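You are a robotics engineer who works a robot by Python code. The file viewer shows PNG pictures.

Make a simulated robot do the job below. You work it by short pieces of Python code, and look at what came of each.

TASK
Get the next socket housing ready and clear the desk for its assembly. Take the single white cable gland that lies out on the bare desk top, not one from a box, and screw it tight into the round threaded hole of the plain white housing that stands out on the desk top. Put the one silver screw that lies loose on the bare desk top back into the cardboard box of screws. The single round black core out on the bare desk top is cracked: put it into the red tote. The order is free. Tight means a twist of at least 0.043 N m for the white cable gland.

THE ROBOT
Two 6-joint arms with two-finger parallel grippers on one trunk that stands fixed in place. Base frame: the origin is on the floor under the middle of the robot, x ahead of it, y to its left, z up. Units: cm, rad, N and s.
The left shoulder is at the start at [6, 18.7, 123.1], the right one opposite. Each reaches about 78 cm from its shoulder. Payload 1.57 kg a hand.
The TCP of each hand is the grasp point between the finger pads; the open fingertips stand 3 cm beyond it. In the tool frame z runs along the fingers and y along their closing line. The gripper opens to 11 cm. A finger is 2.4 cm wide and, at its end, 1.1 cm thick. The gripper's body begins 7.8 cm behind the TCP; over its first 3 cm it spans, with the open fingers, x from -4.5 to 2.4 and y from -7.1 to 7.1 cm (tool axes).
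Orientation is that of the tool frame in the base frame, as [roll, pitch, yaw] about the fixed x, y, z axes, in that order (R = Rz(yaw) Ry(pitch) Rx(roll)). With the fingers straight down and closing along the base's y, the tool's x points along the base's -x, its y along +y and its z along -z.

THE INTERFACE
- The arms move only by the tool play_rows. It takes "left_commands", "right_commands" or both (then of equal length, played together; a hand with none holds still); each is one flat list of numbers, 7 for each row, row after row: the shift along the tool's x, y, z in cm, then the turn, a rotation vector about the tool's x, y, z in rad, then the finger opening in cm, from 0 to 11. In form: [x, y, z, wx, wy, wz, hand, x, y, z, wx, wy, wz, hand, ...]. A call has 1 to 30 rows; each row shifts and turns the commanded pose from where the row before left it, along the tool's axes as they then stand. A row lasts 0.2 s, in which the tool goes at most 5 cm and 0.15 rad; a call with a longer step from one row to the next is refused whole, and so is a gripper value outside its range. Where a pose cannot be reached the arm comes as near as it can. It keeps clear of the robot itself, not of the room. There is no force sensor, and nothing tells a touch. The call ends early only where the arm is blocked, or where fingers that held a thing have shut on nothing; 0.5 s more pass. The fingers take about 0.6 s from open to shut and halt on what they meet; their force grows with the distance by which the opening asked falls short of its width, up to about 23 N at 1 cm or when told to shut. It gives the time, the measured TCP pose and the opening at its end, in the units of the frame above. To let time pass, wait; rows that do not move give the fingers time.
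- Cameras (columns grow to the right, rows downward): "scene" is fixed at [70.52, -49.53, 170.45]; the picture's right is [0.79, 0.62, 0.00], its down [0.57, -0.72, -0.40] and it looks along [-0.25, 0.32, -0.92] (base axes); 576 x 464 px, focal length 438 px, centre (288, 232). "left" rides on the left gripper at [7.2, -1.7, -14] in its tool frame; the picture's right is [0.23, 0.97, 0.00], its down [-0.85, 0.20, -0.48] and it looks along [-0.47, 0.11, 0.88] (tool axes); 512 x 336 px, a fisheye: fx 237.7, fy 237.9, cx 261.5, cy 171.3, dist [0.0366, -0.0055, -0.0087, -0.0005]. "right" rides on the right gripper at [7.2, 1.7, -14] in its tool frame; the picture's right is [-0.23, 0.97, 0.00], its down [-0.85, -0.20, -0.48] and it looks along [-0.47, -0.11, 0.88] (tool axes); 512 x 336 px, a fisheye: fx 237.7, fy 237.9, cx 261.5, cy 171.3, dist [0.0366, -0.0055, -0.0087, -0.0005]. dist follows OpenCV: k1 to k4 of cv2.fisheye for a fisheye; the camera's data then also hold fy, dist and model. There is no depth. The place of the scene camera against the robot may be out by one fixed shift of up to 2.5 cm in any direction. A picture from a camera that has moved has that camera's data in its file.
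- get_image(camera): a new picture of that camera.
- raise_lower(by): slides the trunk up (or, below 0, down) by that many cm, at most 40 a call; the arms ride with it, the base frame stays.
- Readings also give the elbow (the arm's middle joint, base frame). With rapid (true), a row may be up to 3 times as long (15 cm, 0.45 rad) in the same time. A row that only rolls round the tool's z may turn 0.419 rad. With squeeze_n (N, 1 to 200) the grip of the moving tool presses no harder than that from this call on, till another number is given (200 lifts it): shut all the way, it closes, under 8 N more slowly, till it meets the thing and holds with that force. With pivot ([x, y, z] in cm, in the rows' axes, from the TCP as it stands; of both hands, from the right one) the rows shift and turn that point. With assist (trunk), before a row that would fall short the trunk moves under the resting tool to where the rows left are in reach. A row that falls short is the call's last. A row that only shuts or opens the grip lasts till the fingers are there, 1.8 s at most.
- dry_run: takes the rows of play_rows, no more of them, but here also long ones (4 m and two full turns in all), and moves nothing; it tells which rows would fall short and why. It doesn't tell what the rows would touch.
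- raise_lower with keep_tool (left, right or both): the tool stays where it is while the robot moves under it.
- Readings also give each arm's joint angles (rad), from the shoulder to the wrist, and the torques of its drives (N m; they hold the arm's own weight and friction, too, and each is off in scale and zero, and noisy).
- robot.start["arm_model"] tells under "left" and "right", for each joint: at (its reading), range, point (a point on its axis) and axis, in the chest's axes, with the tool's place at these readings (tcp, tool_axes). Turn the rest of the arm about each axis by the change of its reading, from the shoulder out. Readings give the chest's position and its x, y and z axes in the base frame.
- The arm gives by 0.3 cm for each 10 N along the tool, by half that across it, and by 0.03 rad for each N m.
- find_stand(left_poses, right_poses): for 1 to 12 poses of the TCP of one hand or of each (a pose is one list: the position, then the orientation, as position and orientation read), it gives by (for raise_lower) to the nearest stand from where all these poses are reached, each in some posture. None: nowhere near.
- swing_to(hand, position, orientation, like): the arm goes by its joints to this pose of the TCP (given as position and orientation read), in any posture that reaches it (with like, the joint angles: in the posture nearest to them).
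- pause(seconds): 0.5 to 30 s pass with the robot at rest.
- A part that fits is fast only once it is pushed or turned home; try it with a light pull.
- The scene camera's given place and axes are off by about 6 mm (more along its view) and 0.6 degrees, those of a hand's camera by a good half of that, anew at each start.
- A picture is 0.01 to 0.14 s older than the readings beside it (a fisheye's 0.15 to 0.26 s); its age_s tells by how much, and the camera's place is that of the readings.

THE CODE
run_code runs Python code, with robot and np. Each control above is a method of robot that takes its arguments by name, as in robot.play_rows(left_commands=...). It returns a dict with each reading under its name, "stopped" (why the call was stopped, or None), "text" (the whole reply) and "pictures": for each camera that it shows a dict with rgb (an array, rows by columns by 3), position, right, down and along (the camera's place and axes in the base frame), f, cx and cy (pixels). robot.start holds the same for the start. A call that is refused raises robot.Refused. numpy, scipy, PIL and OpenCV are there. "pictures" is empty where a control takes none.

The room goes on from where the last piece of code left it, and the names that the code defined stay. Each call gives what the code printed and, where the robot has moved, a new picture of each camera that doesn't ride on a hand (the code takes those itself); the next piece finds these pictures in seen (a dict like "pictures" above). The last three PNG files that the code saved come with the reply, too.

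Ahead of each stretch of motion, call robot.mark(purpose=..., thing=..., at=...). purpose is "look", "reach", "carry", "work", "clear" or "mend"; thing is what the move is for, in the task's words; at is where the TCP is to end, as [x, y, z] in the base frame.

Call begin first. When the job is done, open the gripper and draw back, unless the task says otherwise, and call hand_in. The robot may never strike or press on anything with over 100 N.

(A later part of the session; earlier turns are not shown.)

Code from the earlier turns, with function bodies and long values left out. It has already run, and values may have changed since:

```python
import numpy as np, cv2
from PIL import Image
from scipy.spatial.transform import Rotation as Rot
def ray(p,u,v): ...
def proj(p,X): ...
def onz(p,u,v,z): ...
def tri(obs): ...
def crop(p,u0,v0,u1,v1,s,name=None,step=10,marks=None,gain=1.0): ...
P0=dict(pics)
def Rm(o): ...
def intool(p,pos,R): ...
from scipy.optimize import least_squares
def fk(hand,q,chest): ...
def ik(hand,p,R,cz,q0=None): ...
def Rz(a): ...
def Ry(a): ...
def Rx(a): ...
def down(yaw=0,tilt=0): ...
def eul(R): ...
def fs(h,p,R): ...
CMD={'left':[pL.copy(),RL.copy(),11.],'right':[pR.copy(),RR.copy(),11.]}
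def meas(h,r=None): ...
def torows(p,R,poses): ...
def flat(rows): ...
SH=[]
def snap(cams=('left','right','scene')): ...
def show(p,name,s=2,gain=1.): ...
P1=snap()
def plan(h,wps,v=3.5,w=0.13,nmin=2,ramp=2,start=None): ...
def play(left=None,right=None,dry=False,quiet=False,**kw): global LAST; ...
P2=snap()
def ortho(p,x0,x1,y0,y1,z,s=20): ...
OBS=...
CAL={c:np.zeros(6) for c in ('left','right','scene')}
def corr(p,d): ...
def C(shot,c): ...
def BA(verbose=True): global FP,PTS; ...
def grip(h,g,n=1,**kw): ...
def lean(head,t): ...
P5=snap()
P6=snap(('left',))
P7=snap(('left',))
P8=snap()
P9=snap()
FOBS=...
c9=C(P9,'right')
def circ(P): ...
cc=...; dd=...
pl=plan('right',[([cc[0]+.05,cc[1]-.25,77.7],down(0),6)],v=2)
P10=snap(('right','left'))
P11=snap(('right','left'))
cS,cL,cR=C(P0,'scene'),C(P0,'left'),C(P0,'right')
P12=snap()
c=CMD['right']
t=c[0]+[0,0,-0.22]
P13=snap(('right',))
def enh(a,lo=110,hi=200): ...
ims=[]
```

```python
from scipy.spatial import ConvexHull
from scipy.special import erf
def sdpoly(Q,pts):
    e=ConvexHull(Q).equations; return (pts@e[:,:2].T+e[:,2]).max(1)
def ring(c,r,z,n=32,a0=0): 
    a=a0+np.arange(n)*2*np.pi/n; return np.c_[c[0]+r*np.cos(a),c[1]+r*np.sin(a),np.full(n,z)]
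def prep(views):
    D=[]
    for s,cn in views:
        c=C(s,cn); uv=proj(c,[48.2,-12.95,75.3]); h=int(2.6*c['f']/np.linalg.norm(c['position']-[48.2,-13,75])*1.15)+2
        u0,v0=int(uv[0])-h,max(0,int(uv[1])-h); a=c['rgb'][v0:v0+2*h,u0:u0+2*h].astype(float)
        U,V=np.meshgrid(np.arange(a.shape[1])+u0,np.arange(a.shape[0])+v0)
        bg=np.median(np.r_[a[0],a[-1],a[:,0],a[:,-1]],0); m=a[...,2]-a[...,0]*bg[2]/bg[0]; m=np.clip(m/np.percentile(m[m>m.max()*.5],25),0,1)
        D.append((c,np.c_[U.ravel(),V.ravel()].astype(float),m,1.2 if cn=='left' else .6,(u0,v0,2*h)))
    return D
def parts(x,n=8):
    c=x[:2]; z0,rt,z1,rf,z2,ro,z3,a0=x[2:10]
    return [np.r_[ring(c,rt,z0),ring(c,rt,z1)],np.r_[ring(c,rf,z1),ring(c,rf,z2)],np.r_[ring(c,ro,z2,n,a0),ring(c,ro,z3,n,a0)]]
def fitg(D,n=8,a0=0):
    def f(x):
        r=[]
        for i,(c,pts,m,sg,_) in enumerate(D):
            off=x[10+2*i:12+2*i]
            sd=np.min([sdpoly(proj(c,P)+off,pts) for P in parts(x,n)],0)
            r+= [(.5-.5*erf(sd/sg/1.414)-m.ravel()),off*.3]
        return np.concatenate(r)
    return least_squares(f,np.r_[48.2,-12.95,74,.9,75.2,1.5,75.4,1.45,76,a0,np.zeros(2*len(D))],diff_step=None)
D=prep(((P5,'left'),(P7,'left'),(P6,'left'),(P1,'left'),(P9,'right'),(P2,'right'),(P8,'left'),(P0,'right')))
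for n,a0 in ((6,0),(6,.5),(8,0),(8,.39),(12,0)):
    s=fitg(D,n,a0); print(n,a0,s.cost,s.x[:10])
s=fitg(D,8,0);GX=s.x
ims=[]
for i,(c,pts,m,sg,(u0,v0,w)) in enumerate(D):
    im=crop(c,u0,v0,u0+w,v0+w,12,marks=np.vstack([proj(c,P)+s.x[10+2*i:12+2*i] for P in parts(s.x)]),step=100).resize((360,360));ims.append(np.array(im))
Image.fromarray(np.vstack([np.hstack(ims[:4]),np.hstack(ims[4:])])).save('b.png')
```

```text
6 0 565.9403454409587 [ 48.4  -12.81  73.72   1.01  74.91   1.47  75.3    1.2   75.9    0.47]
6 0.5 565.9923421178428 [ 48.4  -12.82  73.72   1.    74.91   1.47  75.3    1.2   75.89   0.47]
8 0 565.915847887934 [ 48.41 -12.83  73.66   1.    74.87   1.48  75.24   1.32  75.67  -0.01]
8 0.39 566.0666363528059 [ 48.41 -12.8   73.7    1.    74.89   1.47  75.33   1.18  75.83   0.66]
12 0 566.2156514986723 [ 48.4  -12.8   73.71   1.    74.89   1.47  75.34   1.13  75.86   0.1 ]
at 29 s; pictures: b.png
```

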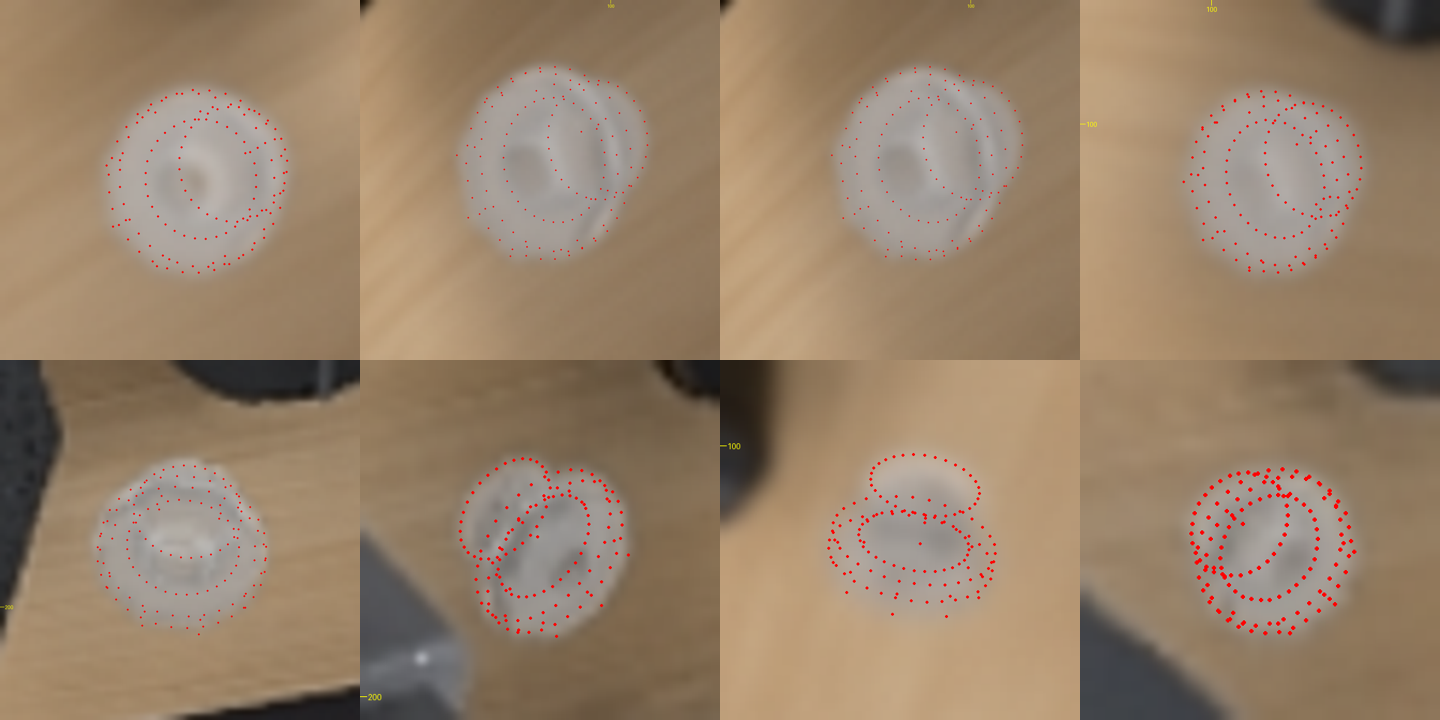

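```python
robot.mark(purpose='reach',thing='white cable gland',at=[48.3,-12.9,78])
play(right=plan('right',[([48.8,-47.2,85.5],down(8),6),([48.3,-41,89],down(35),5.5),([48.3,-20,86.5],down(110),4.6),([48.3,-12.95,81],down(145),4.6)],v=4,w=.145))
P14=snap()
show(P14['right'],'a.png',gain=1.1)
crop(P14['right'],215,105,300,190,11,'b.png',gain=1.2)
crop(P14['left'],210,80,300,180,9,'c.png',gain=1.2)
```

```text
right 21 rows t 34.4 pos [ 48.09 -12.77  81.08] err [-0.21  0.18  0.08] rot err(mrad) [-2.45 -0.72 -3.14] gap 4.57 
   q [-0.143, 0.756, 0.0, 1.588, -0.003, 0.798, -2.382] tau [0.88, -11.67, 0.33, -3.14, -0.01, -0.09, -0.08]
at 34 s; pictures: scene, a.png, b.png, c.png
```

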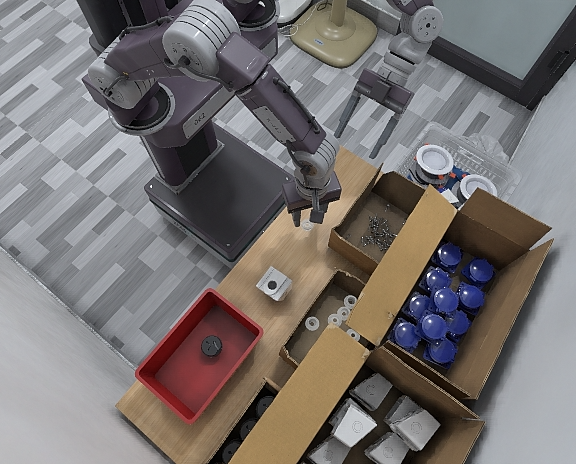

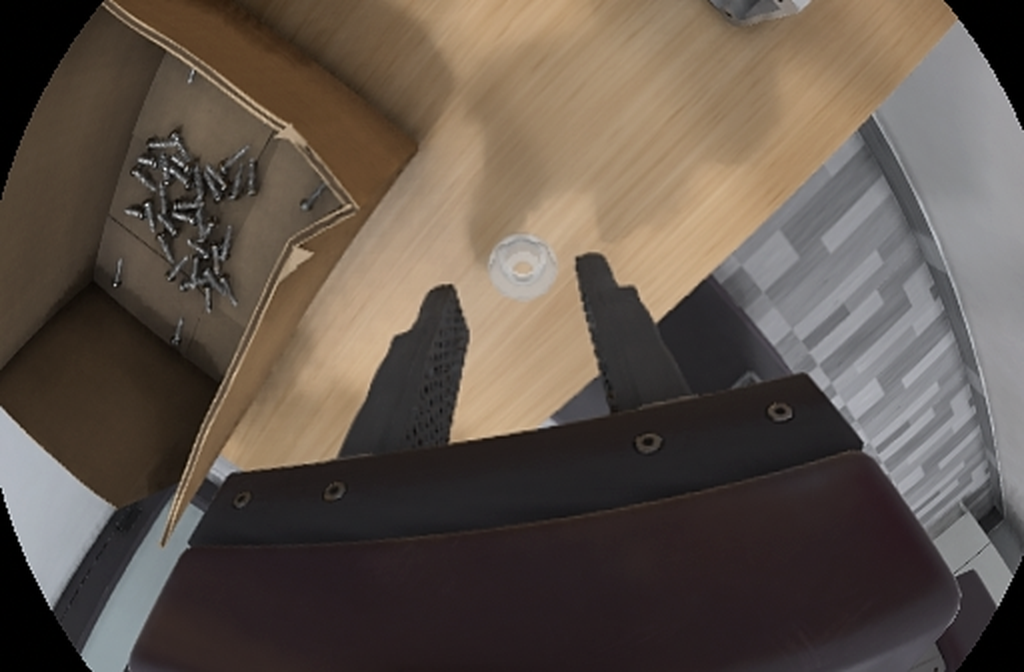

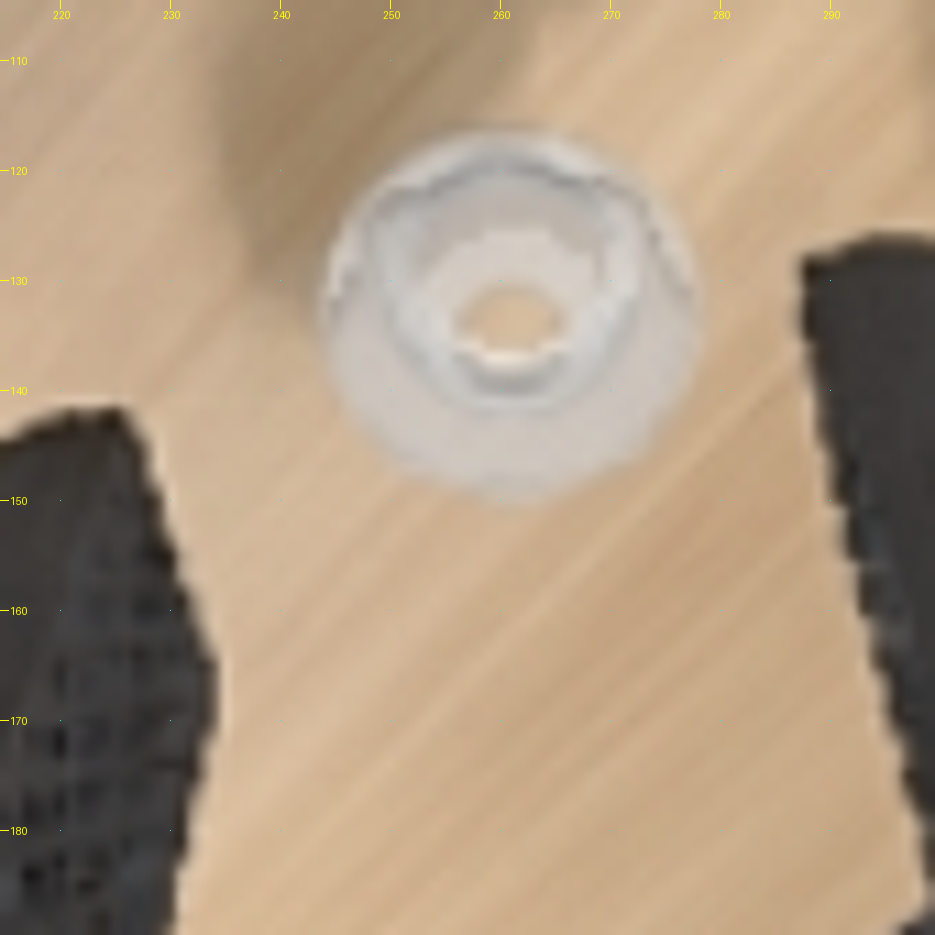

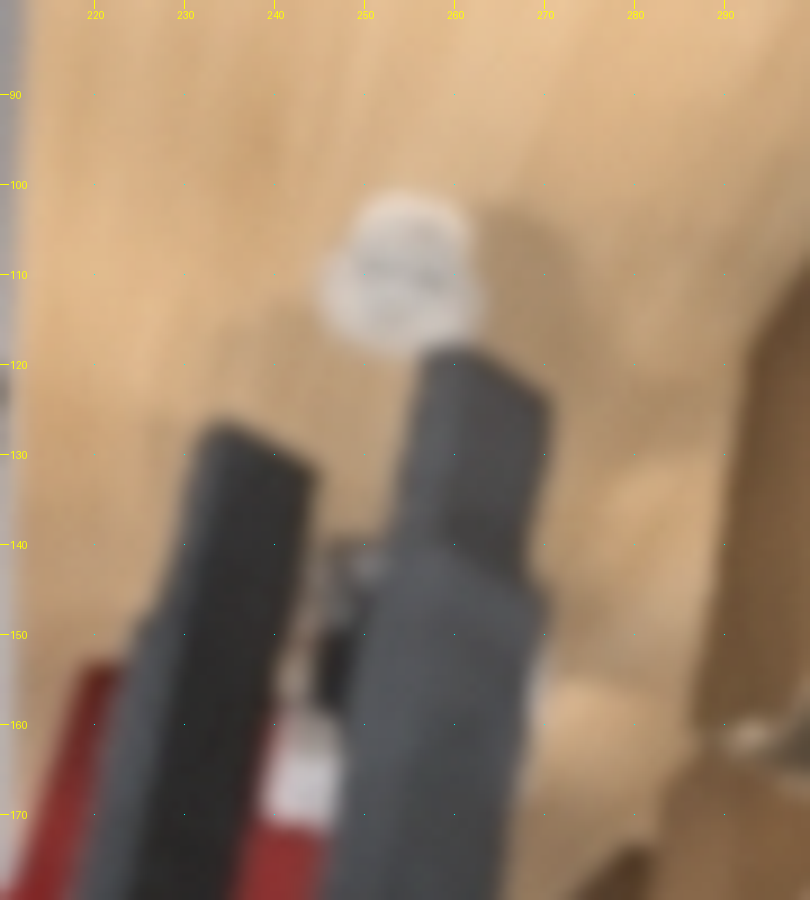

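```python
OBS['gtop']=[(P14,'right',260.8,135.3),(P9,'right',239.7,192.7),(P10,'right',241.7,214.8),(P7,'left',82.8,34.3),(P5,'left',135.5,27.7),(P2,'right',444.3,186),(P14,'left',253.5,113.5),(P0,'scene',306.8,223)]
OBS['hole'].append((P13,'right',483.3,167.4))
OBS['h1'].append((P13,'right',508,124.5));OBS['h2'].append((P13,'right',497.5,183));OBS['h3'].append((P13,'right',457,199.5));OBS['h4'].append((P13,'right',467.5,135))
FOBS+=[(P14,'right','right',1,1,287.2,127.8),(P14,'right','right',-1,-1,234.7,166.5),(P14,'right','right',1,-1,226.3,141.5)]
def BA2(verbose=True):
    global PTS,FP
    names=list(OBS); X0=[tri([(s[c],u,v) for s,c,u,v in OBS[n]])[0] for n in names]
    key=lambda s,h:(h,tuple(s['state'][h+'_position']))
    keys=sorted({key(s,c) for n in names for s,c,u,v in OBS[n] if c!='scene'}|{key(s,k) for s,c,h,*_ in FOBS for k in (c,h) if k!='scene'})
    ki={k:i for i,k in enumerate(keys)}; nk=len(keys); o=21+6*nk
    cache={}
    def un(x): return {c:x[6*i:6*i+6] for i,c in enumerate(('left','right','scene'))},x[18:21],x[21:o].reshape(-1,6),x[o:].reshape(-1,3)
    def f(x):
        cal,fp,dp,X=un(x); r=[]; cams={}
        dR=Rot.from_rotvec(dp[:,3:]).as_matrix()
        def cam(s,c):
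            if (id(s),c) not in cams:
                q=corr(s[c],cal[c])
                if c!='scene':
                    i=ki[key(s,c)]; p=np.array(s['state'][c+'_position']); q['position']=p+dp[i,:3]+dR[i]@(q['position']-p)
                    for k in ('right','down','along'): q[k]=dR[i]@q[k]
                cams[id(s),c]=q
            return cams[id(s),c]
        for n,Xi in zip(names,X):
            for s,c,u,v in OBS[n]: r+=list((proj(cam(s,c),Xi)-[u,v])/(1.2 if n in('h1','h2','h3','h4','corner','boxtl','tip') else .5))
        for s,c,h,sx,sy,u,v in FOBS:
            if (id(s),h) not in cache: cache[id(s),h]=meas(h,s['state'])
            p,R,g=cache[id(s),h]; i=ki[key(s,h)]
            r+=list((proj(cam(s,c),p+dp[i,:3]+dR[i]@R@[sx*(1.2+fp[0]),sy*(g/2+fp[1]),3+fp[2]])-[u,v])/0.8)
        for c in ('left','right'): r+=list(cal[c]/[.25,.25,.35,.005,.005,.005])
        r+=list(cal['scene']/[1.3,1.3,1.5,.01,.01,.01]); r+=list(fp/[.1,.1,.08]); r+=list((dp/[.06,.06,.06,.0015,.0015,.0015]).ravel())
        return np.array(r)
    s=least_squares(f,np.r_[np.zeros(o),np.ravel(X0)],loss='soft_l1',x_scale='jac',max_nfev=40); cal,FP,dp,X=un(s.x); CAL.update(cal)
    sd=np.sqrt(np.diag(np.linalg.inv(s.jac.T@s.jac)))
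    PTS=dict(zip(names,X))
    for c in cal: print(c,cal[c][:3],cal[c][3:]*1000)
    print('fp',FP,'rms',np.sqrt(np.mean(s.fun**2)),'max',np.abs(s.fun).max())
    for n,Xi,e in zip(names,X,sd[o:].reshape(-1,3)): print(n,Xi,'+-',e)
BA2()
p,R,g=meas('right')
for z in (75.7,75.9,76.1):
    X=onz(C(P14,'right'),260.8,135.3,z);print(X,R.T@(X-p))
for s in (P0,P1,P9,P10,P12,P14):
    p_,R2_,_=meas('right',s['state']); print(R2_.T@(s['right']['position']-p_), 1000*R2_.T@s['right']['along'])
```

```text
left [-0.08  0.09  0.61] [-3.64  7.07 -1.35]
right [ 0.15 -0.1   0.38] [-4.37  0.85 -1.57]
scene [0.23 0.4  1.09] [-6.25  3.66  3.39]
fp [-0.08  0.04 -0.02] rms 0.7052898370817503 max 3.331463947629203
head [47.18 -2.88 74.22] +- [0.05 0.05 0.14]
tip [47.45 -4.44 74.08] +- [0.09 0.09 0.21]
ca [ 42.11 -10.03  76.66] +- [0.05 0.05 0.12]
cb [ 43.31 -10.95  76.65] +- [0.06 0.05 0.13]
cc [43.31 -9.1  76.65] +- [0.06 0.05 0.13]
corner [40.99 11.02 73.49] +- [0.11 0.19 0.35]
boxbl [54.8   4.52 73.95] +- [0.11 0.07 0.2 ]
boxtl [54.51  6.65 83.96] +- [0.21 0.13 0.25]
hole [ 51.85 -30.45  79.84] +- [0.07 0.08 0.12]
h1 [ 48.88 -27.12  79.28] +- [0.1  0.13 0.15]
h2 [ 54.44 -26.96  79.48] +- [0.11 0.13 0.15]
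h3 [ 54.67 -32.42  79.45] +- [0.12 0.13 0.16]
h4 [ 49.02 -32.63  79.39] +- [0.1  0.13 0.16]
gtop [ 48.22 -12.85  75.71] +- [0.04 0.04 0.1 ]
[ 48.27 -12.91  75.7 ] [0.22 0.   5.38]
[ 48.32 -12.96  75.9 ] [0.29 0.02 5.18]
[ 48.37 -13.02  76.1 ] [0.36 0.03 4.98]
[  7.08   1.86 -14.1 ] [-465.85 -108.58  878.27]
[  7.16   1.72 -14.2 ] [-465.15 -109.64  878.45]
[  7.02   1.62 -14.13] [-466.1  -107.96  878.04]
[  7.04   1.7  -14.22] [-465.03 -107.01  878.79]
[  6.98   1.81 -14.19] [-464.71 -109.91  878.52]
[  7.17   1.5  -14.05] [-466.74 -107.72  877.8 ]
at 34 s; pictures: none, as the robot has not moved
```

```python
def toolcam(h):
    seenk={}
    for s in [P0]+SH:
        if h in s:
            p,R,_=meas(h,s['state']); seenk[tuple(p)]=intool(s[h],p,R)
    qs=list(seenk.values()); q=dict(qs[0])
    for k in ('position','right','down','along'): q[k]=np.mean([a[k] for a in qs],0)
    return corr(q,CAL[h])
TR=toolcam('right');TL=toolcam('left')
print(TR['position'],TL['position'])
X=onz(TR,260.8,135.3,5.3);print(X)
t=CMD['right'][0]+CMD['right'][1]@[X[0],X[1],0];t[2]=77.85
play(right=plan('right',[(t,None,4.2)],v=1.6))
P15=snap(('right','left'))
crop(P15['right'],215,105,300,190,11,'b.png',gain=1.2,marks=proj(TR,ring([0,0],1.48,2.7)))
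crop(P15['left'],210,80,300,180,9,'c.png',gain=1.2)
```

```text
[  6.98   1.84 -13.78] [  6.76  -1.64 -13.59]
[0.18 0.2  5.3 ]
right 4 rows t 35.5 pos [ 48.23 -13.    78.02] err [-0.1   0.21  0.17] rot err(mrad) [-2.12  1.49 -3.13] gap 4.27 
   q [-0.136, 0.827, 0.0, 1.587, -0.003, 0.728, -2.388] tau [0.22, -11.71, 0.3, -2.94, -0.06, -0.17, -0.03]
at 36 s; pictures: scene, b.png, c.png
```

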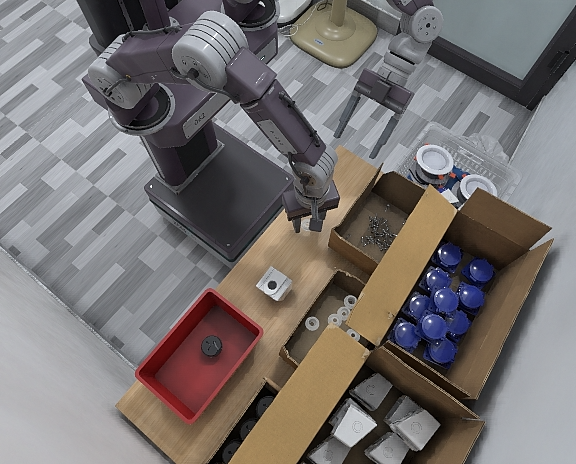

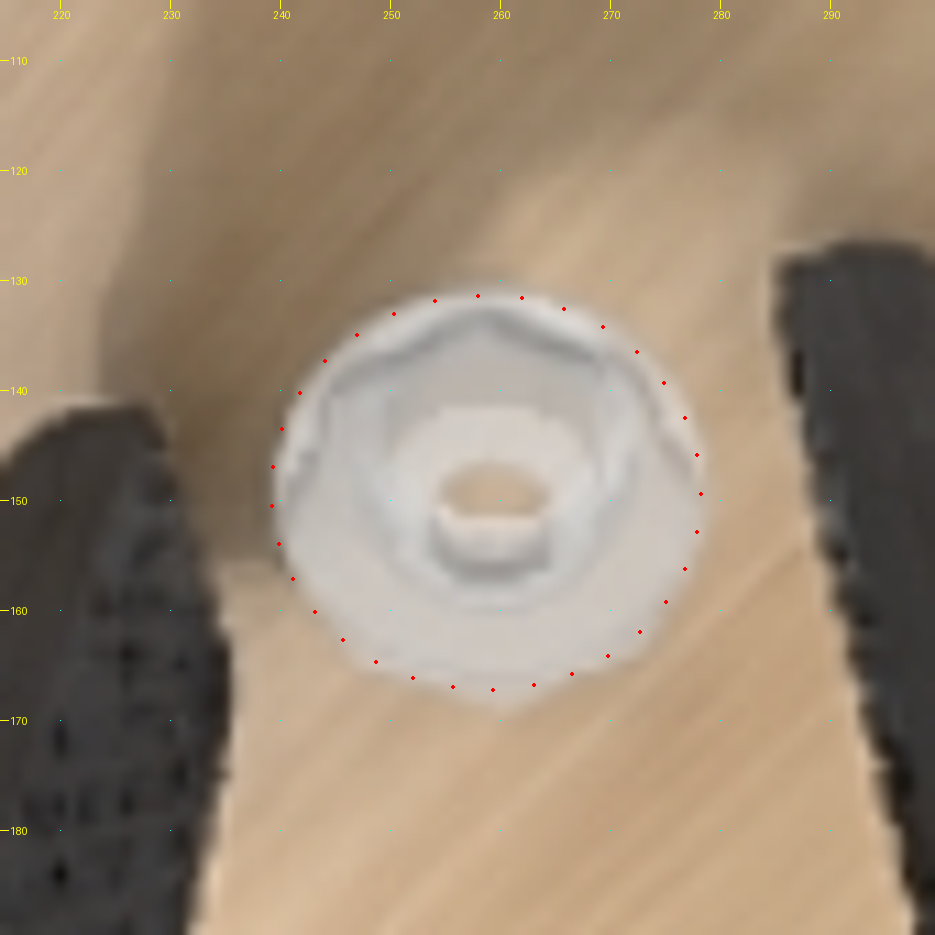

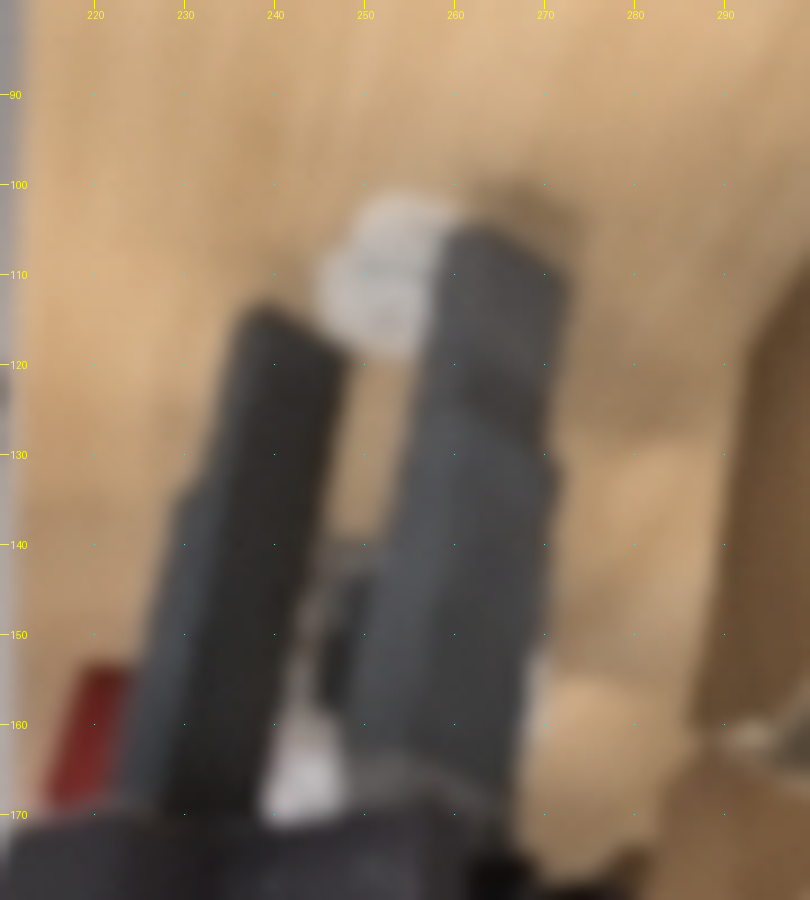

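```python
p,R,g=meas('right');cl=C(P15,'left')
pts=[p+R@[x,s*(g/2+d),3] for s in (-1,1) for d in (0,1.1) for x in (-1.12,1.12)]
print(proj(cl,np.array(pts)),proj(cl,p+R@[0,0,3]),proj(cl,p+R@[0,0,2]))
x=GX
print('gland top/flange bottom/bottom in that view',[proj(D[6][0],[x[0],x[1],z])+x[22:24] for z in (x[8],x[4],x[2])])
crop(P15['left'],225,92,285,142,20,'c.png',gain=1.2,marks=proj(cl,np.array(pts)))
```

```text
[[259.11 103.2 ]
 [268.77 110.16]
 [264.42 101.16]
 [274.06 108.36]
 [240.41 110.56]
 [249.99 116.7 ]
 [236.05 112.31]
 [245.59 118.27]] [254.3 110.3] [253.24 115.59]
gland top/flange bottom/bottom in that view [array([253.19, 114.95]), array([254.02, 110.73]), array([255.25, 104.51])]
at 36 s; pictures: c.png
```

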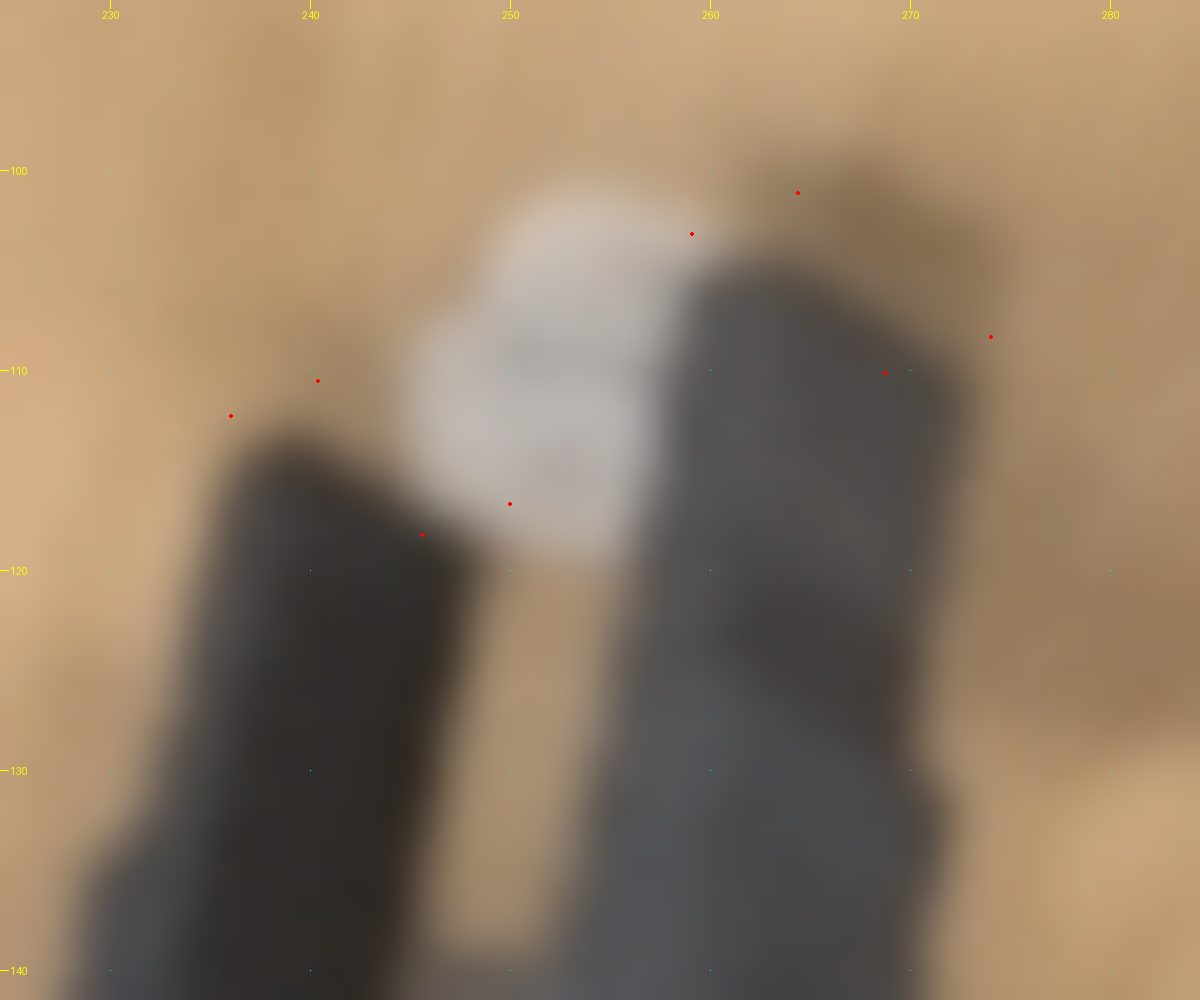

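```python
c=CMD['right'];t=c[0]+[0,0,-0.3]
play(right=[(t,c[1],4.2),(t,c[1],4.2),(t,c[1],0)],squeeze_n=12)
P16=snap(('right','left'))
crop(P16['right'],215,105,300,190,11,'b.png',gain=1.2,marks=proj(TR,ring([0,0],1.48,2.7)))
crop(P16['left'],225,92,285,142,14,'c.png',gain=1.2)
```

```text
right 3 rows t 37.1 pos [ 48.05 -12.95  77.64] err [-0.28  0.26  0.09] rot err(mrad) [ 2.94 -2.06 -0.13] gap 2.85 
   q [-0.134, 0.827, 0.0, 1.6, 0.002, 0.709, -2.396] tau [0.84, -11.94, 0.48, -2.71, 0.02, -0.16, -0.07]
at 37 s; pictures: scene, b.png, c.png
```

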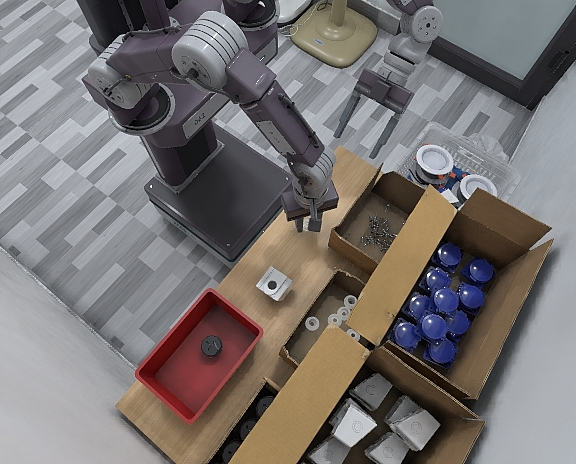

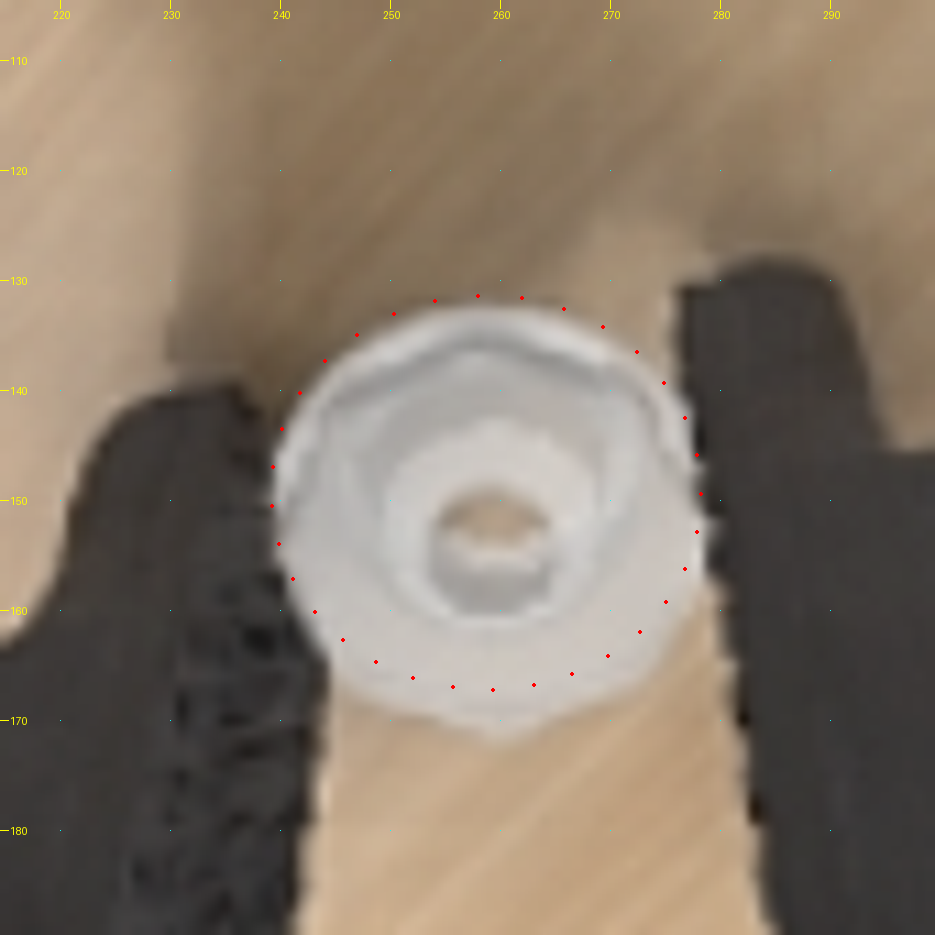

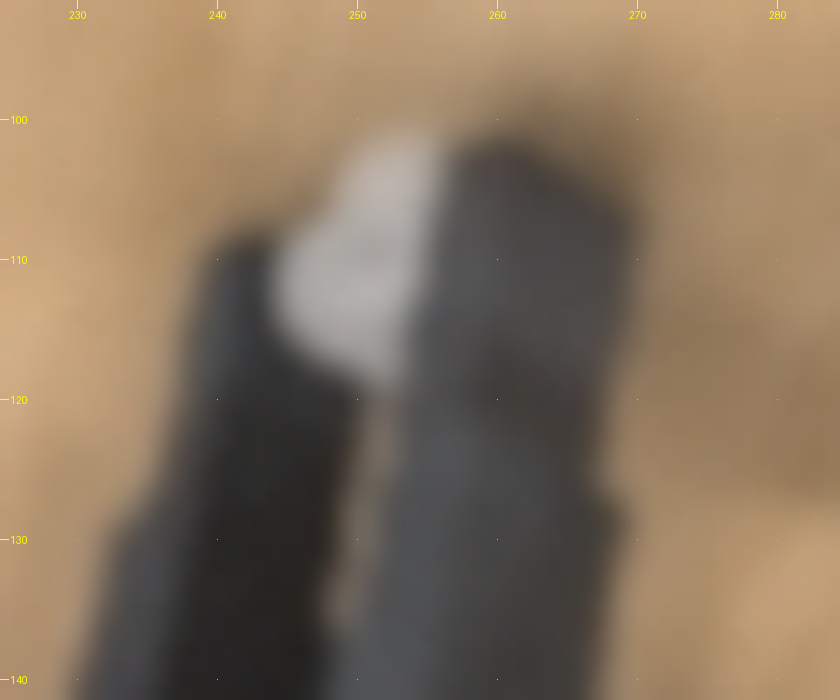

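```python
print('corner',tri([(C(P14,'right'),178.5,103.5),(C(P5,'left'),135.5,112),(C(P7,'left'),77.5,160),(C(P8,'left'),290.5,161.5),(C(P0,'scene'),331.3,228)]))
print('side wall bump',tri([(C(P14,'right'),146,66),(C(P0,'scene'),340.5,237.5)]))
print('side wall top',[onz(C(P14,'right'),u,v,z) for (u,v) in ((55,0),(100,32)) for z in (82,83,84)])
print('side wall top L',[onz(C(P5,'left'),u,v,z) for (u,v) in ((146,140),(185,194)) for z in (82,83,84)])
print('flap bump',tri([(C(P14,'right'),147,127),(C(P5,'left'),154.5,115),(C(P7,'left'),98,168)]))
def boxpts(x0,x1,y0,y1,z0,z1,st=.5):
    g=np.meshgrid(*[np.linspace(a,b,max(2,int(np.ceil((b-a)/st))+1)) for a,b in ((x0,x1),(y0,y1),(z0,z1))],indexing='ij');P=np.stack([a.ravel() for a in g],1)
    on=(np.isclose(P,[x0,y0,z0])|np.isclose(P,[x1,y1,z1])).sum(1); return P[on>=1],P[on>=2]
def camcube(h,sz=1.2,b0=-2.9,b1=-.6):
    s=1 if h=='left' else -1
    B=np.array([[.23*s,.97,0],[-.85,.2*s,-.48],[-.47,.11*s,.88]]);return [a@B+[7.2,-1.7*s,-14] for a in boxpts(-sz,sz,-sz,sz,b0,b1)]
ims=[]
for s,h,(u,v) in ((P1,'left',(305,60)),(P7,'left',(330,130)),(P9,'right',(250,105)),(P12,'right',(150,290)),(P5,'left',(330,95)),(P8,'left',(350,0))):
    p,R,g=meas(h,s['state']);M=np.vstack([camcube(h)[1],ring([0,0],3.8,-15),ring([0,0],3.8,-18)])
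    ims.append(np.array(crop(s['scene'],u,v,u+90,v+90,5,gain=1.3,step=1000,marks=proj(C(s,'scene'),M@R.T+p)[::2])))
Image.fromarray(np.vstack([np.hstack(ims[:3]),np.hstack(ims[3:])])).save('b.png')
```

```text
corner (array([ 54.69, -12.99,  82.05]), [0.15, 0.08, 0.27, 0.54, 0.09])
side wall bump (array([ 57.44, -13.53,  81.85]), [0.01, 0.01])
side wall top [array([ 66.33, -13.42,  82.  ]), array([ 65.28, -13.78,  83.  ]), array([ 64.23, -14.15,  84.  ]), array([ 61.22, -13.53,  82.  ]), array([ 60.57, -13.89,  83.  ]), array([ 59.92, -14.25,  84.  ])]
side wall top L [array([ 57.53, -13.86,  82.  ]), array([ 57.03, -13.01,  83.  ]), array([ 56.53, -12.17,  84.  ]), array([ 65.2 , -13.89,  82.  ]), array([ 64.23, -13.04,  83.  ]), array([ 63.26, -12.19,  84.  ])]
flap bump (array([ 55.19, -11.02,  82.64]), [0.05, 0.12, 0.15])
Traceback (most recent call last):
  File "code32", line 16, in <module>
    ims.append(np.array(crop(s['scene'],u,v,u+90,v+90,5,gain=1.3,step=1000,marks=proj(C(s,'scene'),M@R.T+p)[::2])))
                             ~^^^^^^^^^
KeyError: 'scene'
at 37 s; pictures: none, as the robot has not moved
```

```python
ims=[]
for s,h,(u,v) in ((P1,'left',(305,60)),(P14,'right',(270,130)),(P9,'right',(250,105)),(P12,'right',(130,280)),(P5,'left',(330,95)),(P8,'left',(350,0))):
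    p,R,g=meas(h,s['state']);M=np.vstack([camcube(h)[1],ring([0,0],3.8,-15),ring([0,0],3.8,-18)])
    ims.append(np.array(crop(s['scene'],u,v,u+90,v+90,5,gain=1.3,step=1000,marks=proj(C(s,'scene'),M@R.T+p)[::2])))
Image.fromarray(np.vstack([np.hstack(ims[:3]),np.hstack(ims[3:])])).save('b.png')
from scipy.spatial import cKDTree
def handpts(h,g):
    P={'cam':camcube(h,1.25,-3.1,-.4)[0],'body':boxpts(-2.4,2.4,-6.2,6.2,-14,-8.7)[0],'blk':boxpts(-4.5,-2.4,-1.8,1.8,-13,-9.4)[0],
       'wrist':np.vstack([ring([0,0],4.2,z,48) for z in np.arange(-28,-13.9,.7)])}
    f=[]
    for s in (-1,1): f+=[boxpts(-1.2,1.2,g/2,g/2+1.1,.5,3,.25)[0]*[1,s,1],boxpts(-1.3,1.3,g/2,g/2+1.7,-8.7,.5,.35)[0]*[1,s,1]]
    P['fing']=np.vstack(f);return P
HOLE=np.array([51.85,-30.45,79.85])
env=np.vstack([boxpts(54.5,68,-13.9,5,74,82.2)[0],boxpts(54.3,55,-10.5,7,74,84.2)[0],boxpts(60.3,72,-41,-20,74,84)[0]])
ET=cKDTree(env)
def clear(p,R,gl,zr=82.9,gr=3.9):
    Lp={k:v@R.T+p for k,v in handpts('left',gl).items()}
    Rp=np.vstack(list(handpts('right',gr).values())); T=cKDTree(np.c_[np.hypot(Rp[:,0],Rp[:,1]),zr-Rp[:,2]])
    return {k:(round(float(ET.query(v)[0].min()),1),round(float(T.query(np.c_[np.hypot(*(v[:,:2]-HOLE[:2]).T),v[:,2]])[0].min()),1)) for k,v in Lp.items()}
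for tilt in (50,55,58,62):
    for ty,tz in ((-29.6,76.6),(-30.2,76.3)):
        R=down(-88,tilt);p=np.array([51.75,ty,tz])-3*R[:,2]
        print(tilt,p,clear(p,R,5.6),ik('left',p,R,102,[-.55,1.4,0,.7,1.2,.84,-1.8])[0])
```

```text
50 [ 51.67 -27.3   78.53] {'cam': (3.6, 14.5), 'body': (2.7, 4.4), 'blk': (7.4, 3.3), 'wrist': (2.8, 4.6), 'fing': (4.1, 0.5)} [-0.55  1.43  0.    0.62  1.04  0.84 -1.62]
50 [ 51.67 -27.9   78.23] {'cam': (3.7, 14.2), 'body': (2.7, 3.8), 'blk': (7.3, 3.0), 'wrist': (2.7, 4.1), 'fing': (4.1, 0.3)} [-0.56  1.47  0.    0.54  1.01  0.85 -1.57]
55 [ 51.66 -27.14  78.32] {'cam': (3.5, 15.4), 'body': (1.9, 5.2), 'blk': (6.9, 4.5), 'wrist': (1.5, 6.0), 'fing': (4.1, 0.7)} [-0.52  1.43  0.    0.7   1.22  0.83 -1.81]
55 [ 51.66 -27.74  78.02] {'cam': (3.6, 14.8), 'body': (2.0, 4.6), 'blk': (7.1, 4.0), 'wrist': (1.4, 5.5), 'fing': (4.1, 0.6)} [-0.53  1.46  0.    0.64  1.2   0.84 -1.77]
58 [ 51.66 -27.06  78.19] {'cam': (3.5, 15.7), 'body': (1.1, 5.6), 'blk': (6.1, 5.1), 'wrist': (0.8, 6.8), 'fing': (4.1, 0.8)} [-0.51  1.44  0.    0.73  1.31  0.85 -1.91]
58 [ 51.66 -27.66  77.89] {'cam': (3.6, 15.1), 'body': (1.2, 5.0), 'blk': (6.2, 4.5), 'wrist': (0.7, 6.4), 'fing': (4.1, 0.8)} [-0.52  1.47  0.    0.67  1.29  0.85 -1.87]
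62 [ 51.66 -26.95  78.01] {'cam': (3.5, 16.1), 'body': (0.1, 6.2), 'blk': (5.0, 5.8), 'wrist': (0.1, 8.0), 'fing': (4.1, 1.0)} [-0.5   1.47  0.    0.74  1.43  0.88 -2.02]
62 [ 51.66 -27.55  77.71] {'cam': (3.6, 15.6), 'body': (0.1, 5.6), 'blk': (5.1, 5.2), 'wrist': (0.2, 7.6), 'fing': (4.1, 1.0)} [-0.51  1.5   0.    0.69  1.41  0.87 -1.99]
at 37 s; pictures: b.png
```

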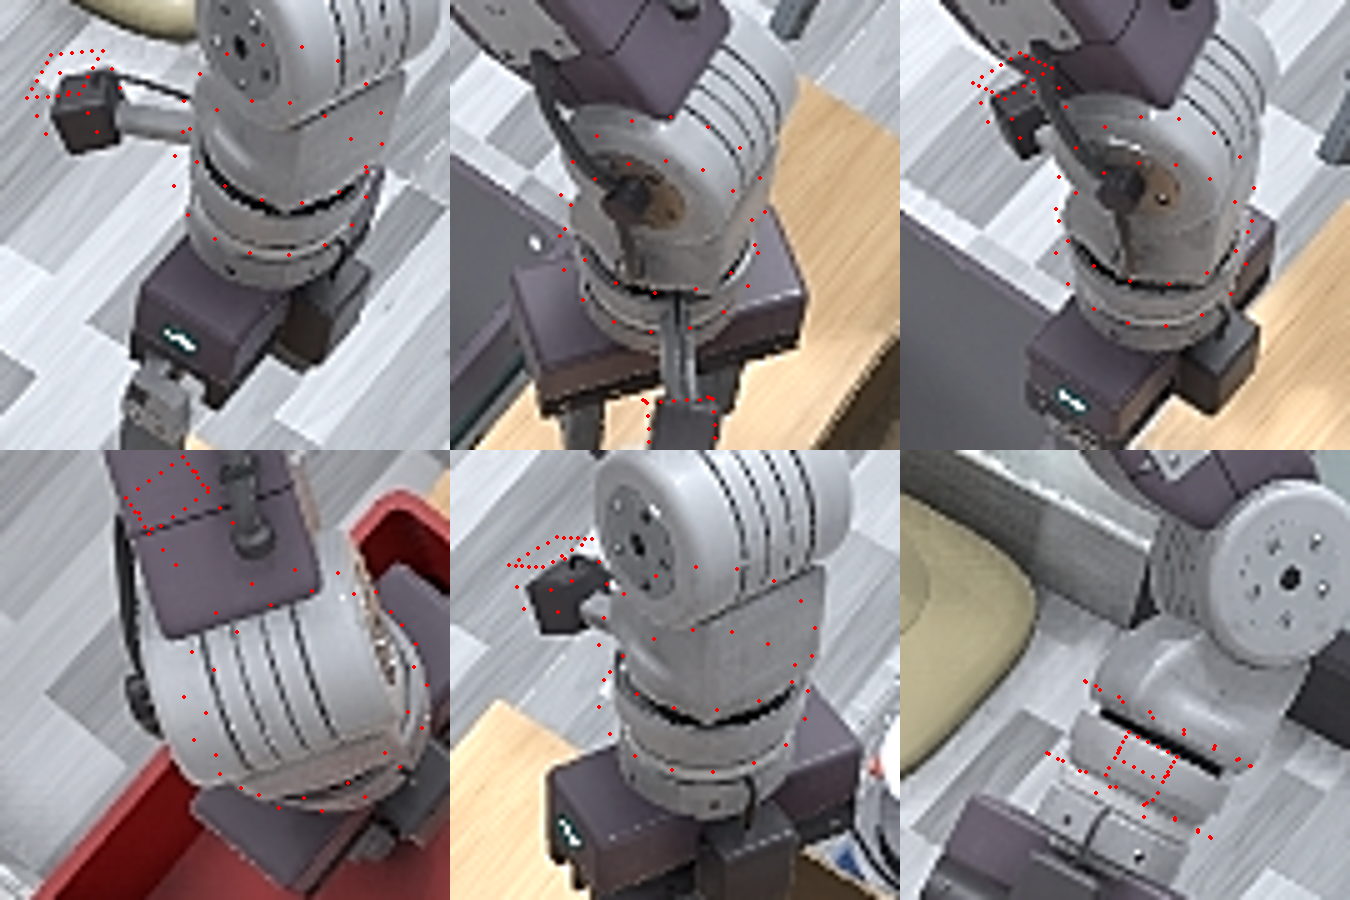

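```python
robot.mark(purpose='carry',thing='white cable gland',at=[51.85,-30.45,83.8])
play(right=plan('right',[([48.5,-14.5,83.5],down(146),0),([50.5,-24,88.8],down(148),0),([52.0,-30.6,89.5],down(150),0)],v=3.5))
P17=snap()
show(P17['right'],'a.png');crop(P17['right'],205,65,305,180,9,'b.png',marks=proj(C(P17,'right'),ring(HOLE,1.0,HOLE[2])))
crop(P17['left'],215,130,295,220,10,'c.png')
Rh=down(-88,53);ph=np.array([51.75,-29.7,76.3])-3*Rh[:,2];print(ph)
plL=plan('left',[([49,-10,89],down(-88,48),8),([51.3,-21.5,84.3],Rh,8),(ph+[0,0,0],Rh,8)],v=3.2,ramp=3)
for p,R,g in plL: print(p,clear(p,R,g,89.5,2.9))
play(left=plL,dry=True)
```

```text
right 9 rows t 40.0 pos [ 52.08 -30.45  89.43] err [ 0.08  0.15 -0.07] rot err(mrad) [-2.01 -2.3  -1.4 ] gap 2.85 
   q [0.25, 0.787, 0.0, 1.154, -0.002, 1.196, -2.866] tau [0.29, -11.76, 0.32, -4.21, -0.02, -0.08, -0.04]
[ 51.67 -27.31  78.11]
[48.    4.73 90.  ] {'cam': (18.2, 41.4), 'body': (11.8, 30.7), 'blk': (15.1, 29.3), 'wrist': (17.2, 32.4), 'fing': (3.1, 27.4)}
[48.03  3.2  89.98] {'cam': (17.0, 40.0), 'body': (11.0, 29.3), 'blk': (14.9, 27.9), 'wrist': (16.3, 30.9), 'fing': (3.0, 26.0)}
[48.11  0.89 89.9 ] {'cam': (15.3, 37.9), 'body': (10.2, 27.2), 'blk': (14.7, 25.7), 'wrist': (15.1, 28.7), 'fing': (3.0, 23.8)}
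[48.29 -2.17 89.74] {'cam': (13.2, 35.1), 'body': (9.8, 24.4), 'blk': (14.4, 22.9), 'wrist': (13.7, 25.9), 'fing': (2.7, 21.1)}
[48.54 -5.22 89.5 ] {'cam': (11.5, 32.3), 'body': (9.5, 21.7), 'blk': (14.1, 20.1), 'wrist': (12.9, 23.0), 'fing': (2.5, 18.6)}
[48.83 -8.27 89.2 ] {'cam': (10.4, 29.7), 'body': (9.1, 19.2), 'blk': (13.7, 17.5), 'wrist': (12.3, 20.2), 'fing': (2.1, 15.9)}
[ 49.17 -11.29  88.79] {'cam': (9.6, 27.2), 'body': (8.6, 16.8), 'blk': (13.1, 15.1), 'wrist': (11.7, 17.5), 'fing': (2.7, 13.0)}
[ 49.75 -14.2   87.99] {'cam': (8.4, 25.2), 'body': (7.6, 14.9), 'blk': (12.1, 13.1), 'wrist': (10.4, 15.2), 'fing': (3.4, 10.3)}
[ 50.43 -16.97  86.84] {'cam': (6.9, 23.5), 'body': (6.3, 12.8), 'blk': (10.7, 11.5), 'wrist': (8.9, 13.5), 'fing': (4.1, 8.1)}
[ 51.03 -19.64  85.44] {'cam': (5.4, 21.6), 'body': (4.7, 11.1), 'blk': (9.6, 9.5), 'wrist': (7.1, 12.1), 'fing': (3.7, 6.0)}
[ 51.36 -22.21  83.8 ] {'cam': (4.4, 20.1), 'body': (4.3, 10.1), 'blk': (9.2, 8.2), 'wrist': (5.2, 10.6), 'fing': (3.2, 5.0)}
[ 51.55 -24.47  81.73] {'cam': (3.8, 18.6), 'body': (3.5, 8.1), 'blk': (8.5, 7.4), 'wrist': (3.3, 9.3), 'fing': (3.0, 5.2)}
[ 51.63 -25.96  79.97] {'cam': (3.5, 17.5), 'body': (3.0, 6.9), 'blk': (7.9, 5.9), 'wrist': (2.5, 9.2), 'fing': (2.9, 5.7)}
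[ 51.66 -26.87  78.74] {'cam': (3.5, 16.9), 'body': (2.5, 6.3), 'blk': (7.4, 5.1), 'wrist': (2.1, 8.8), 'fing': (2.9, 6.1)}
[ 51.67 -27.31  78.11] {'cam': (3.6, 16.7), 'body': (2.3, 6.0), 'blk': (7.2, 4.8), 'wrist': (1.8, 8.4), 'fing': (2.9, 6.3)}
15 rows; dry: every row is in reach
at 40 s; pictures: scene, a.png, b.png, c.png
```

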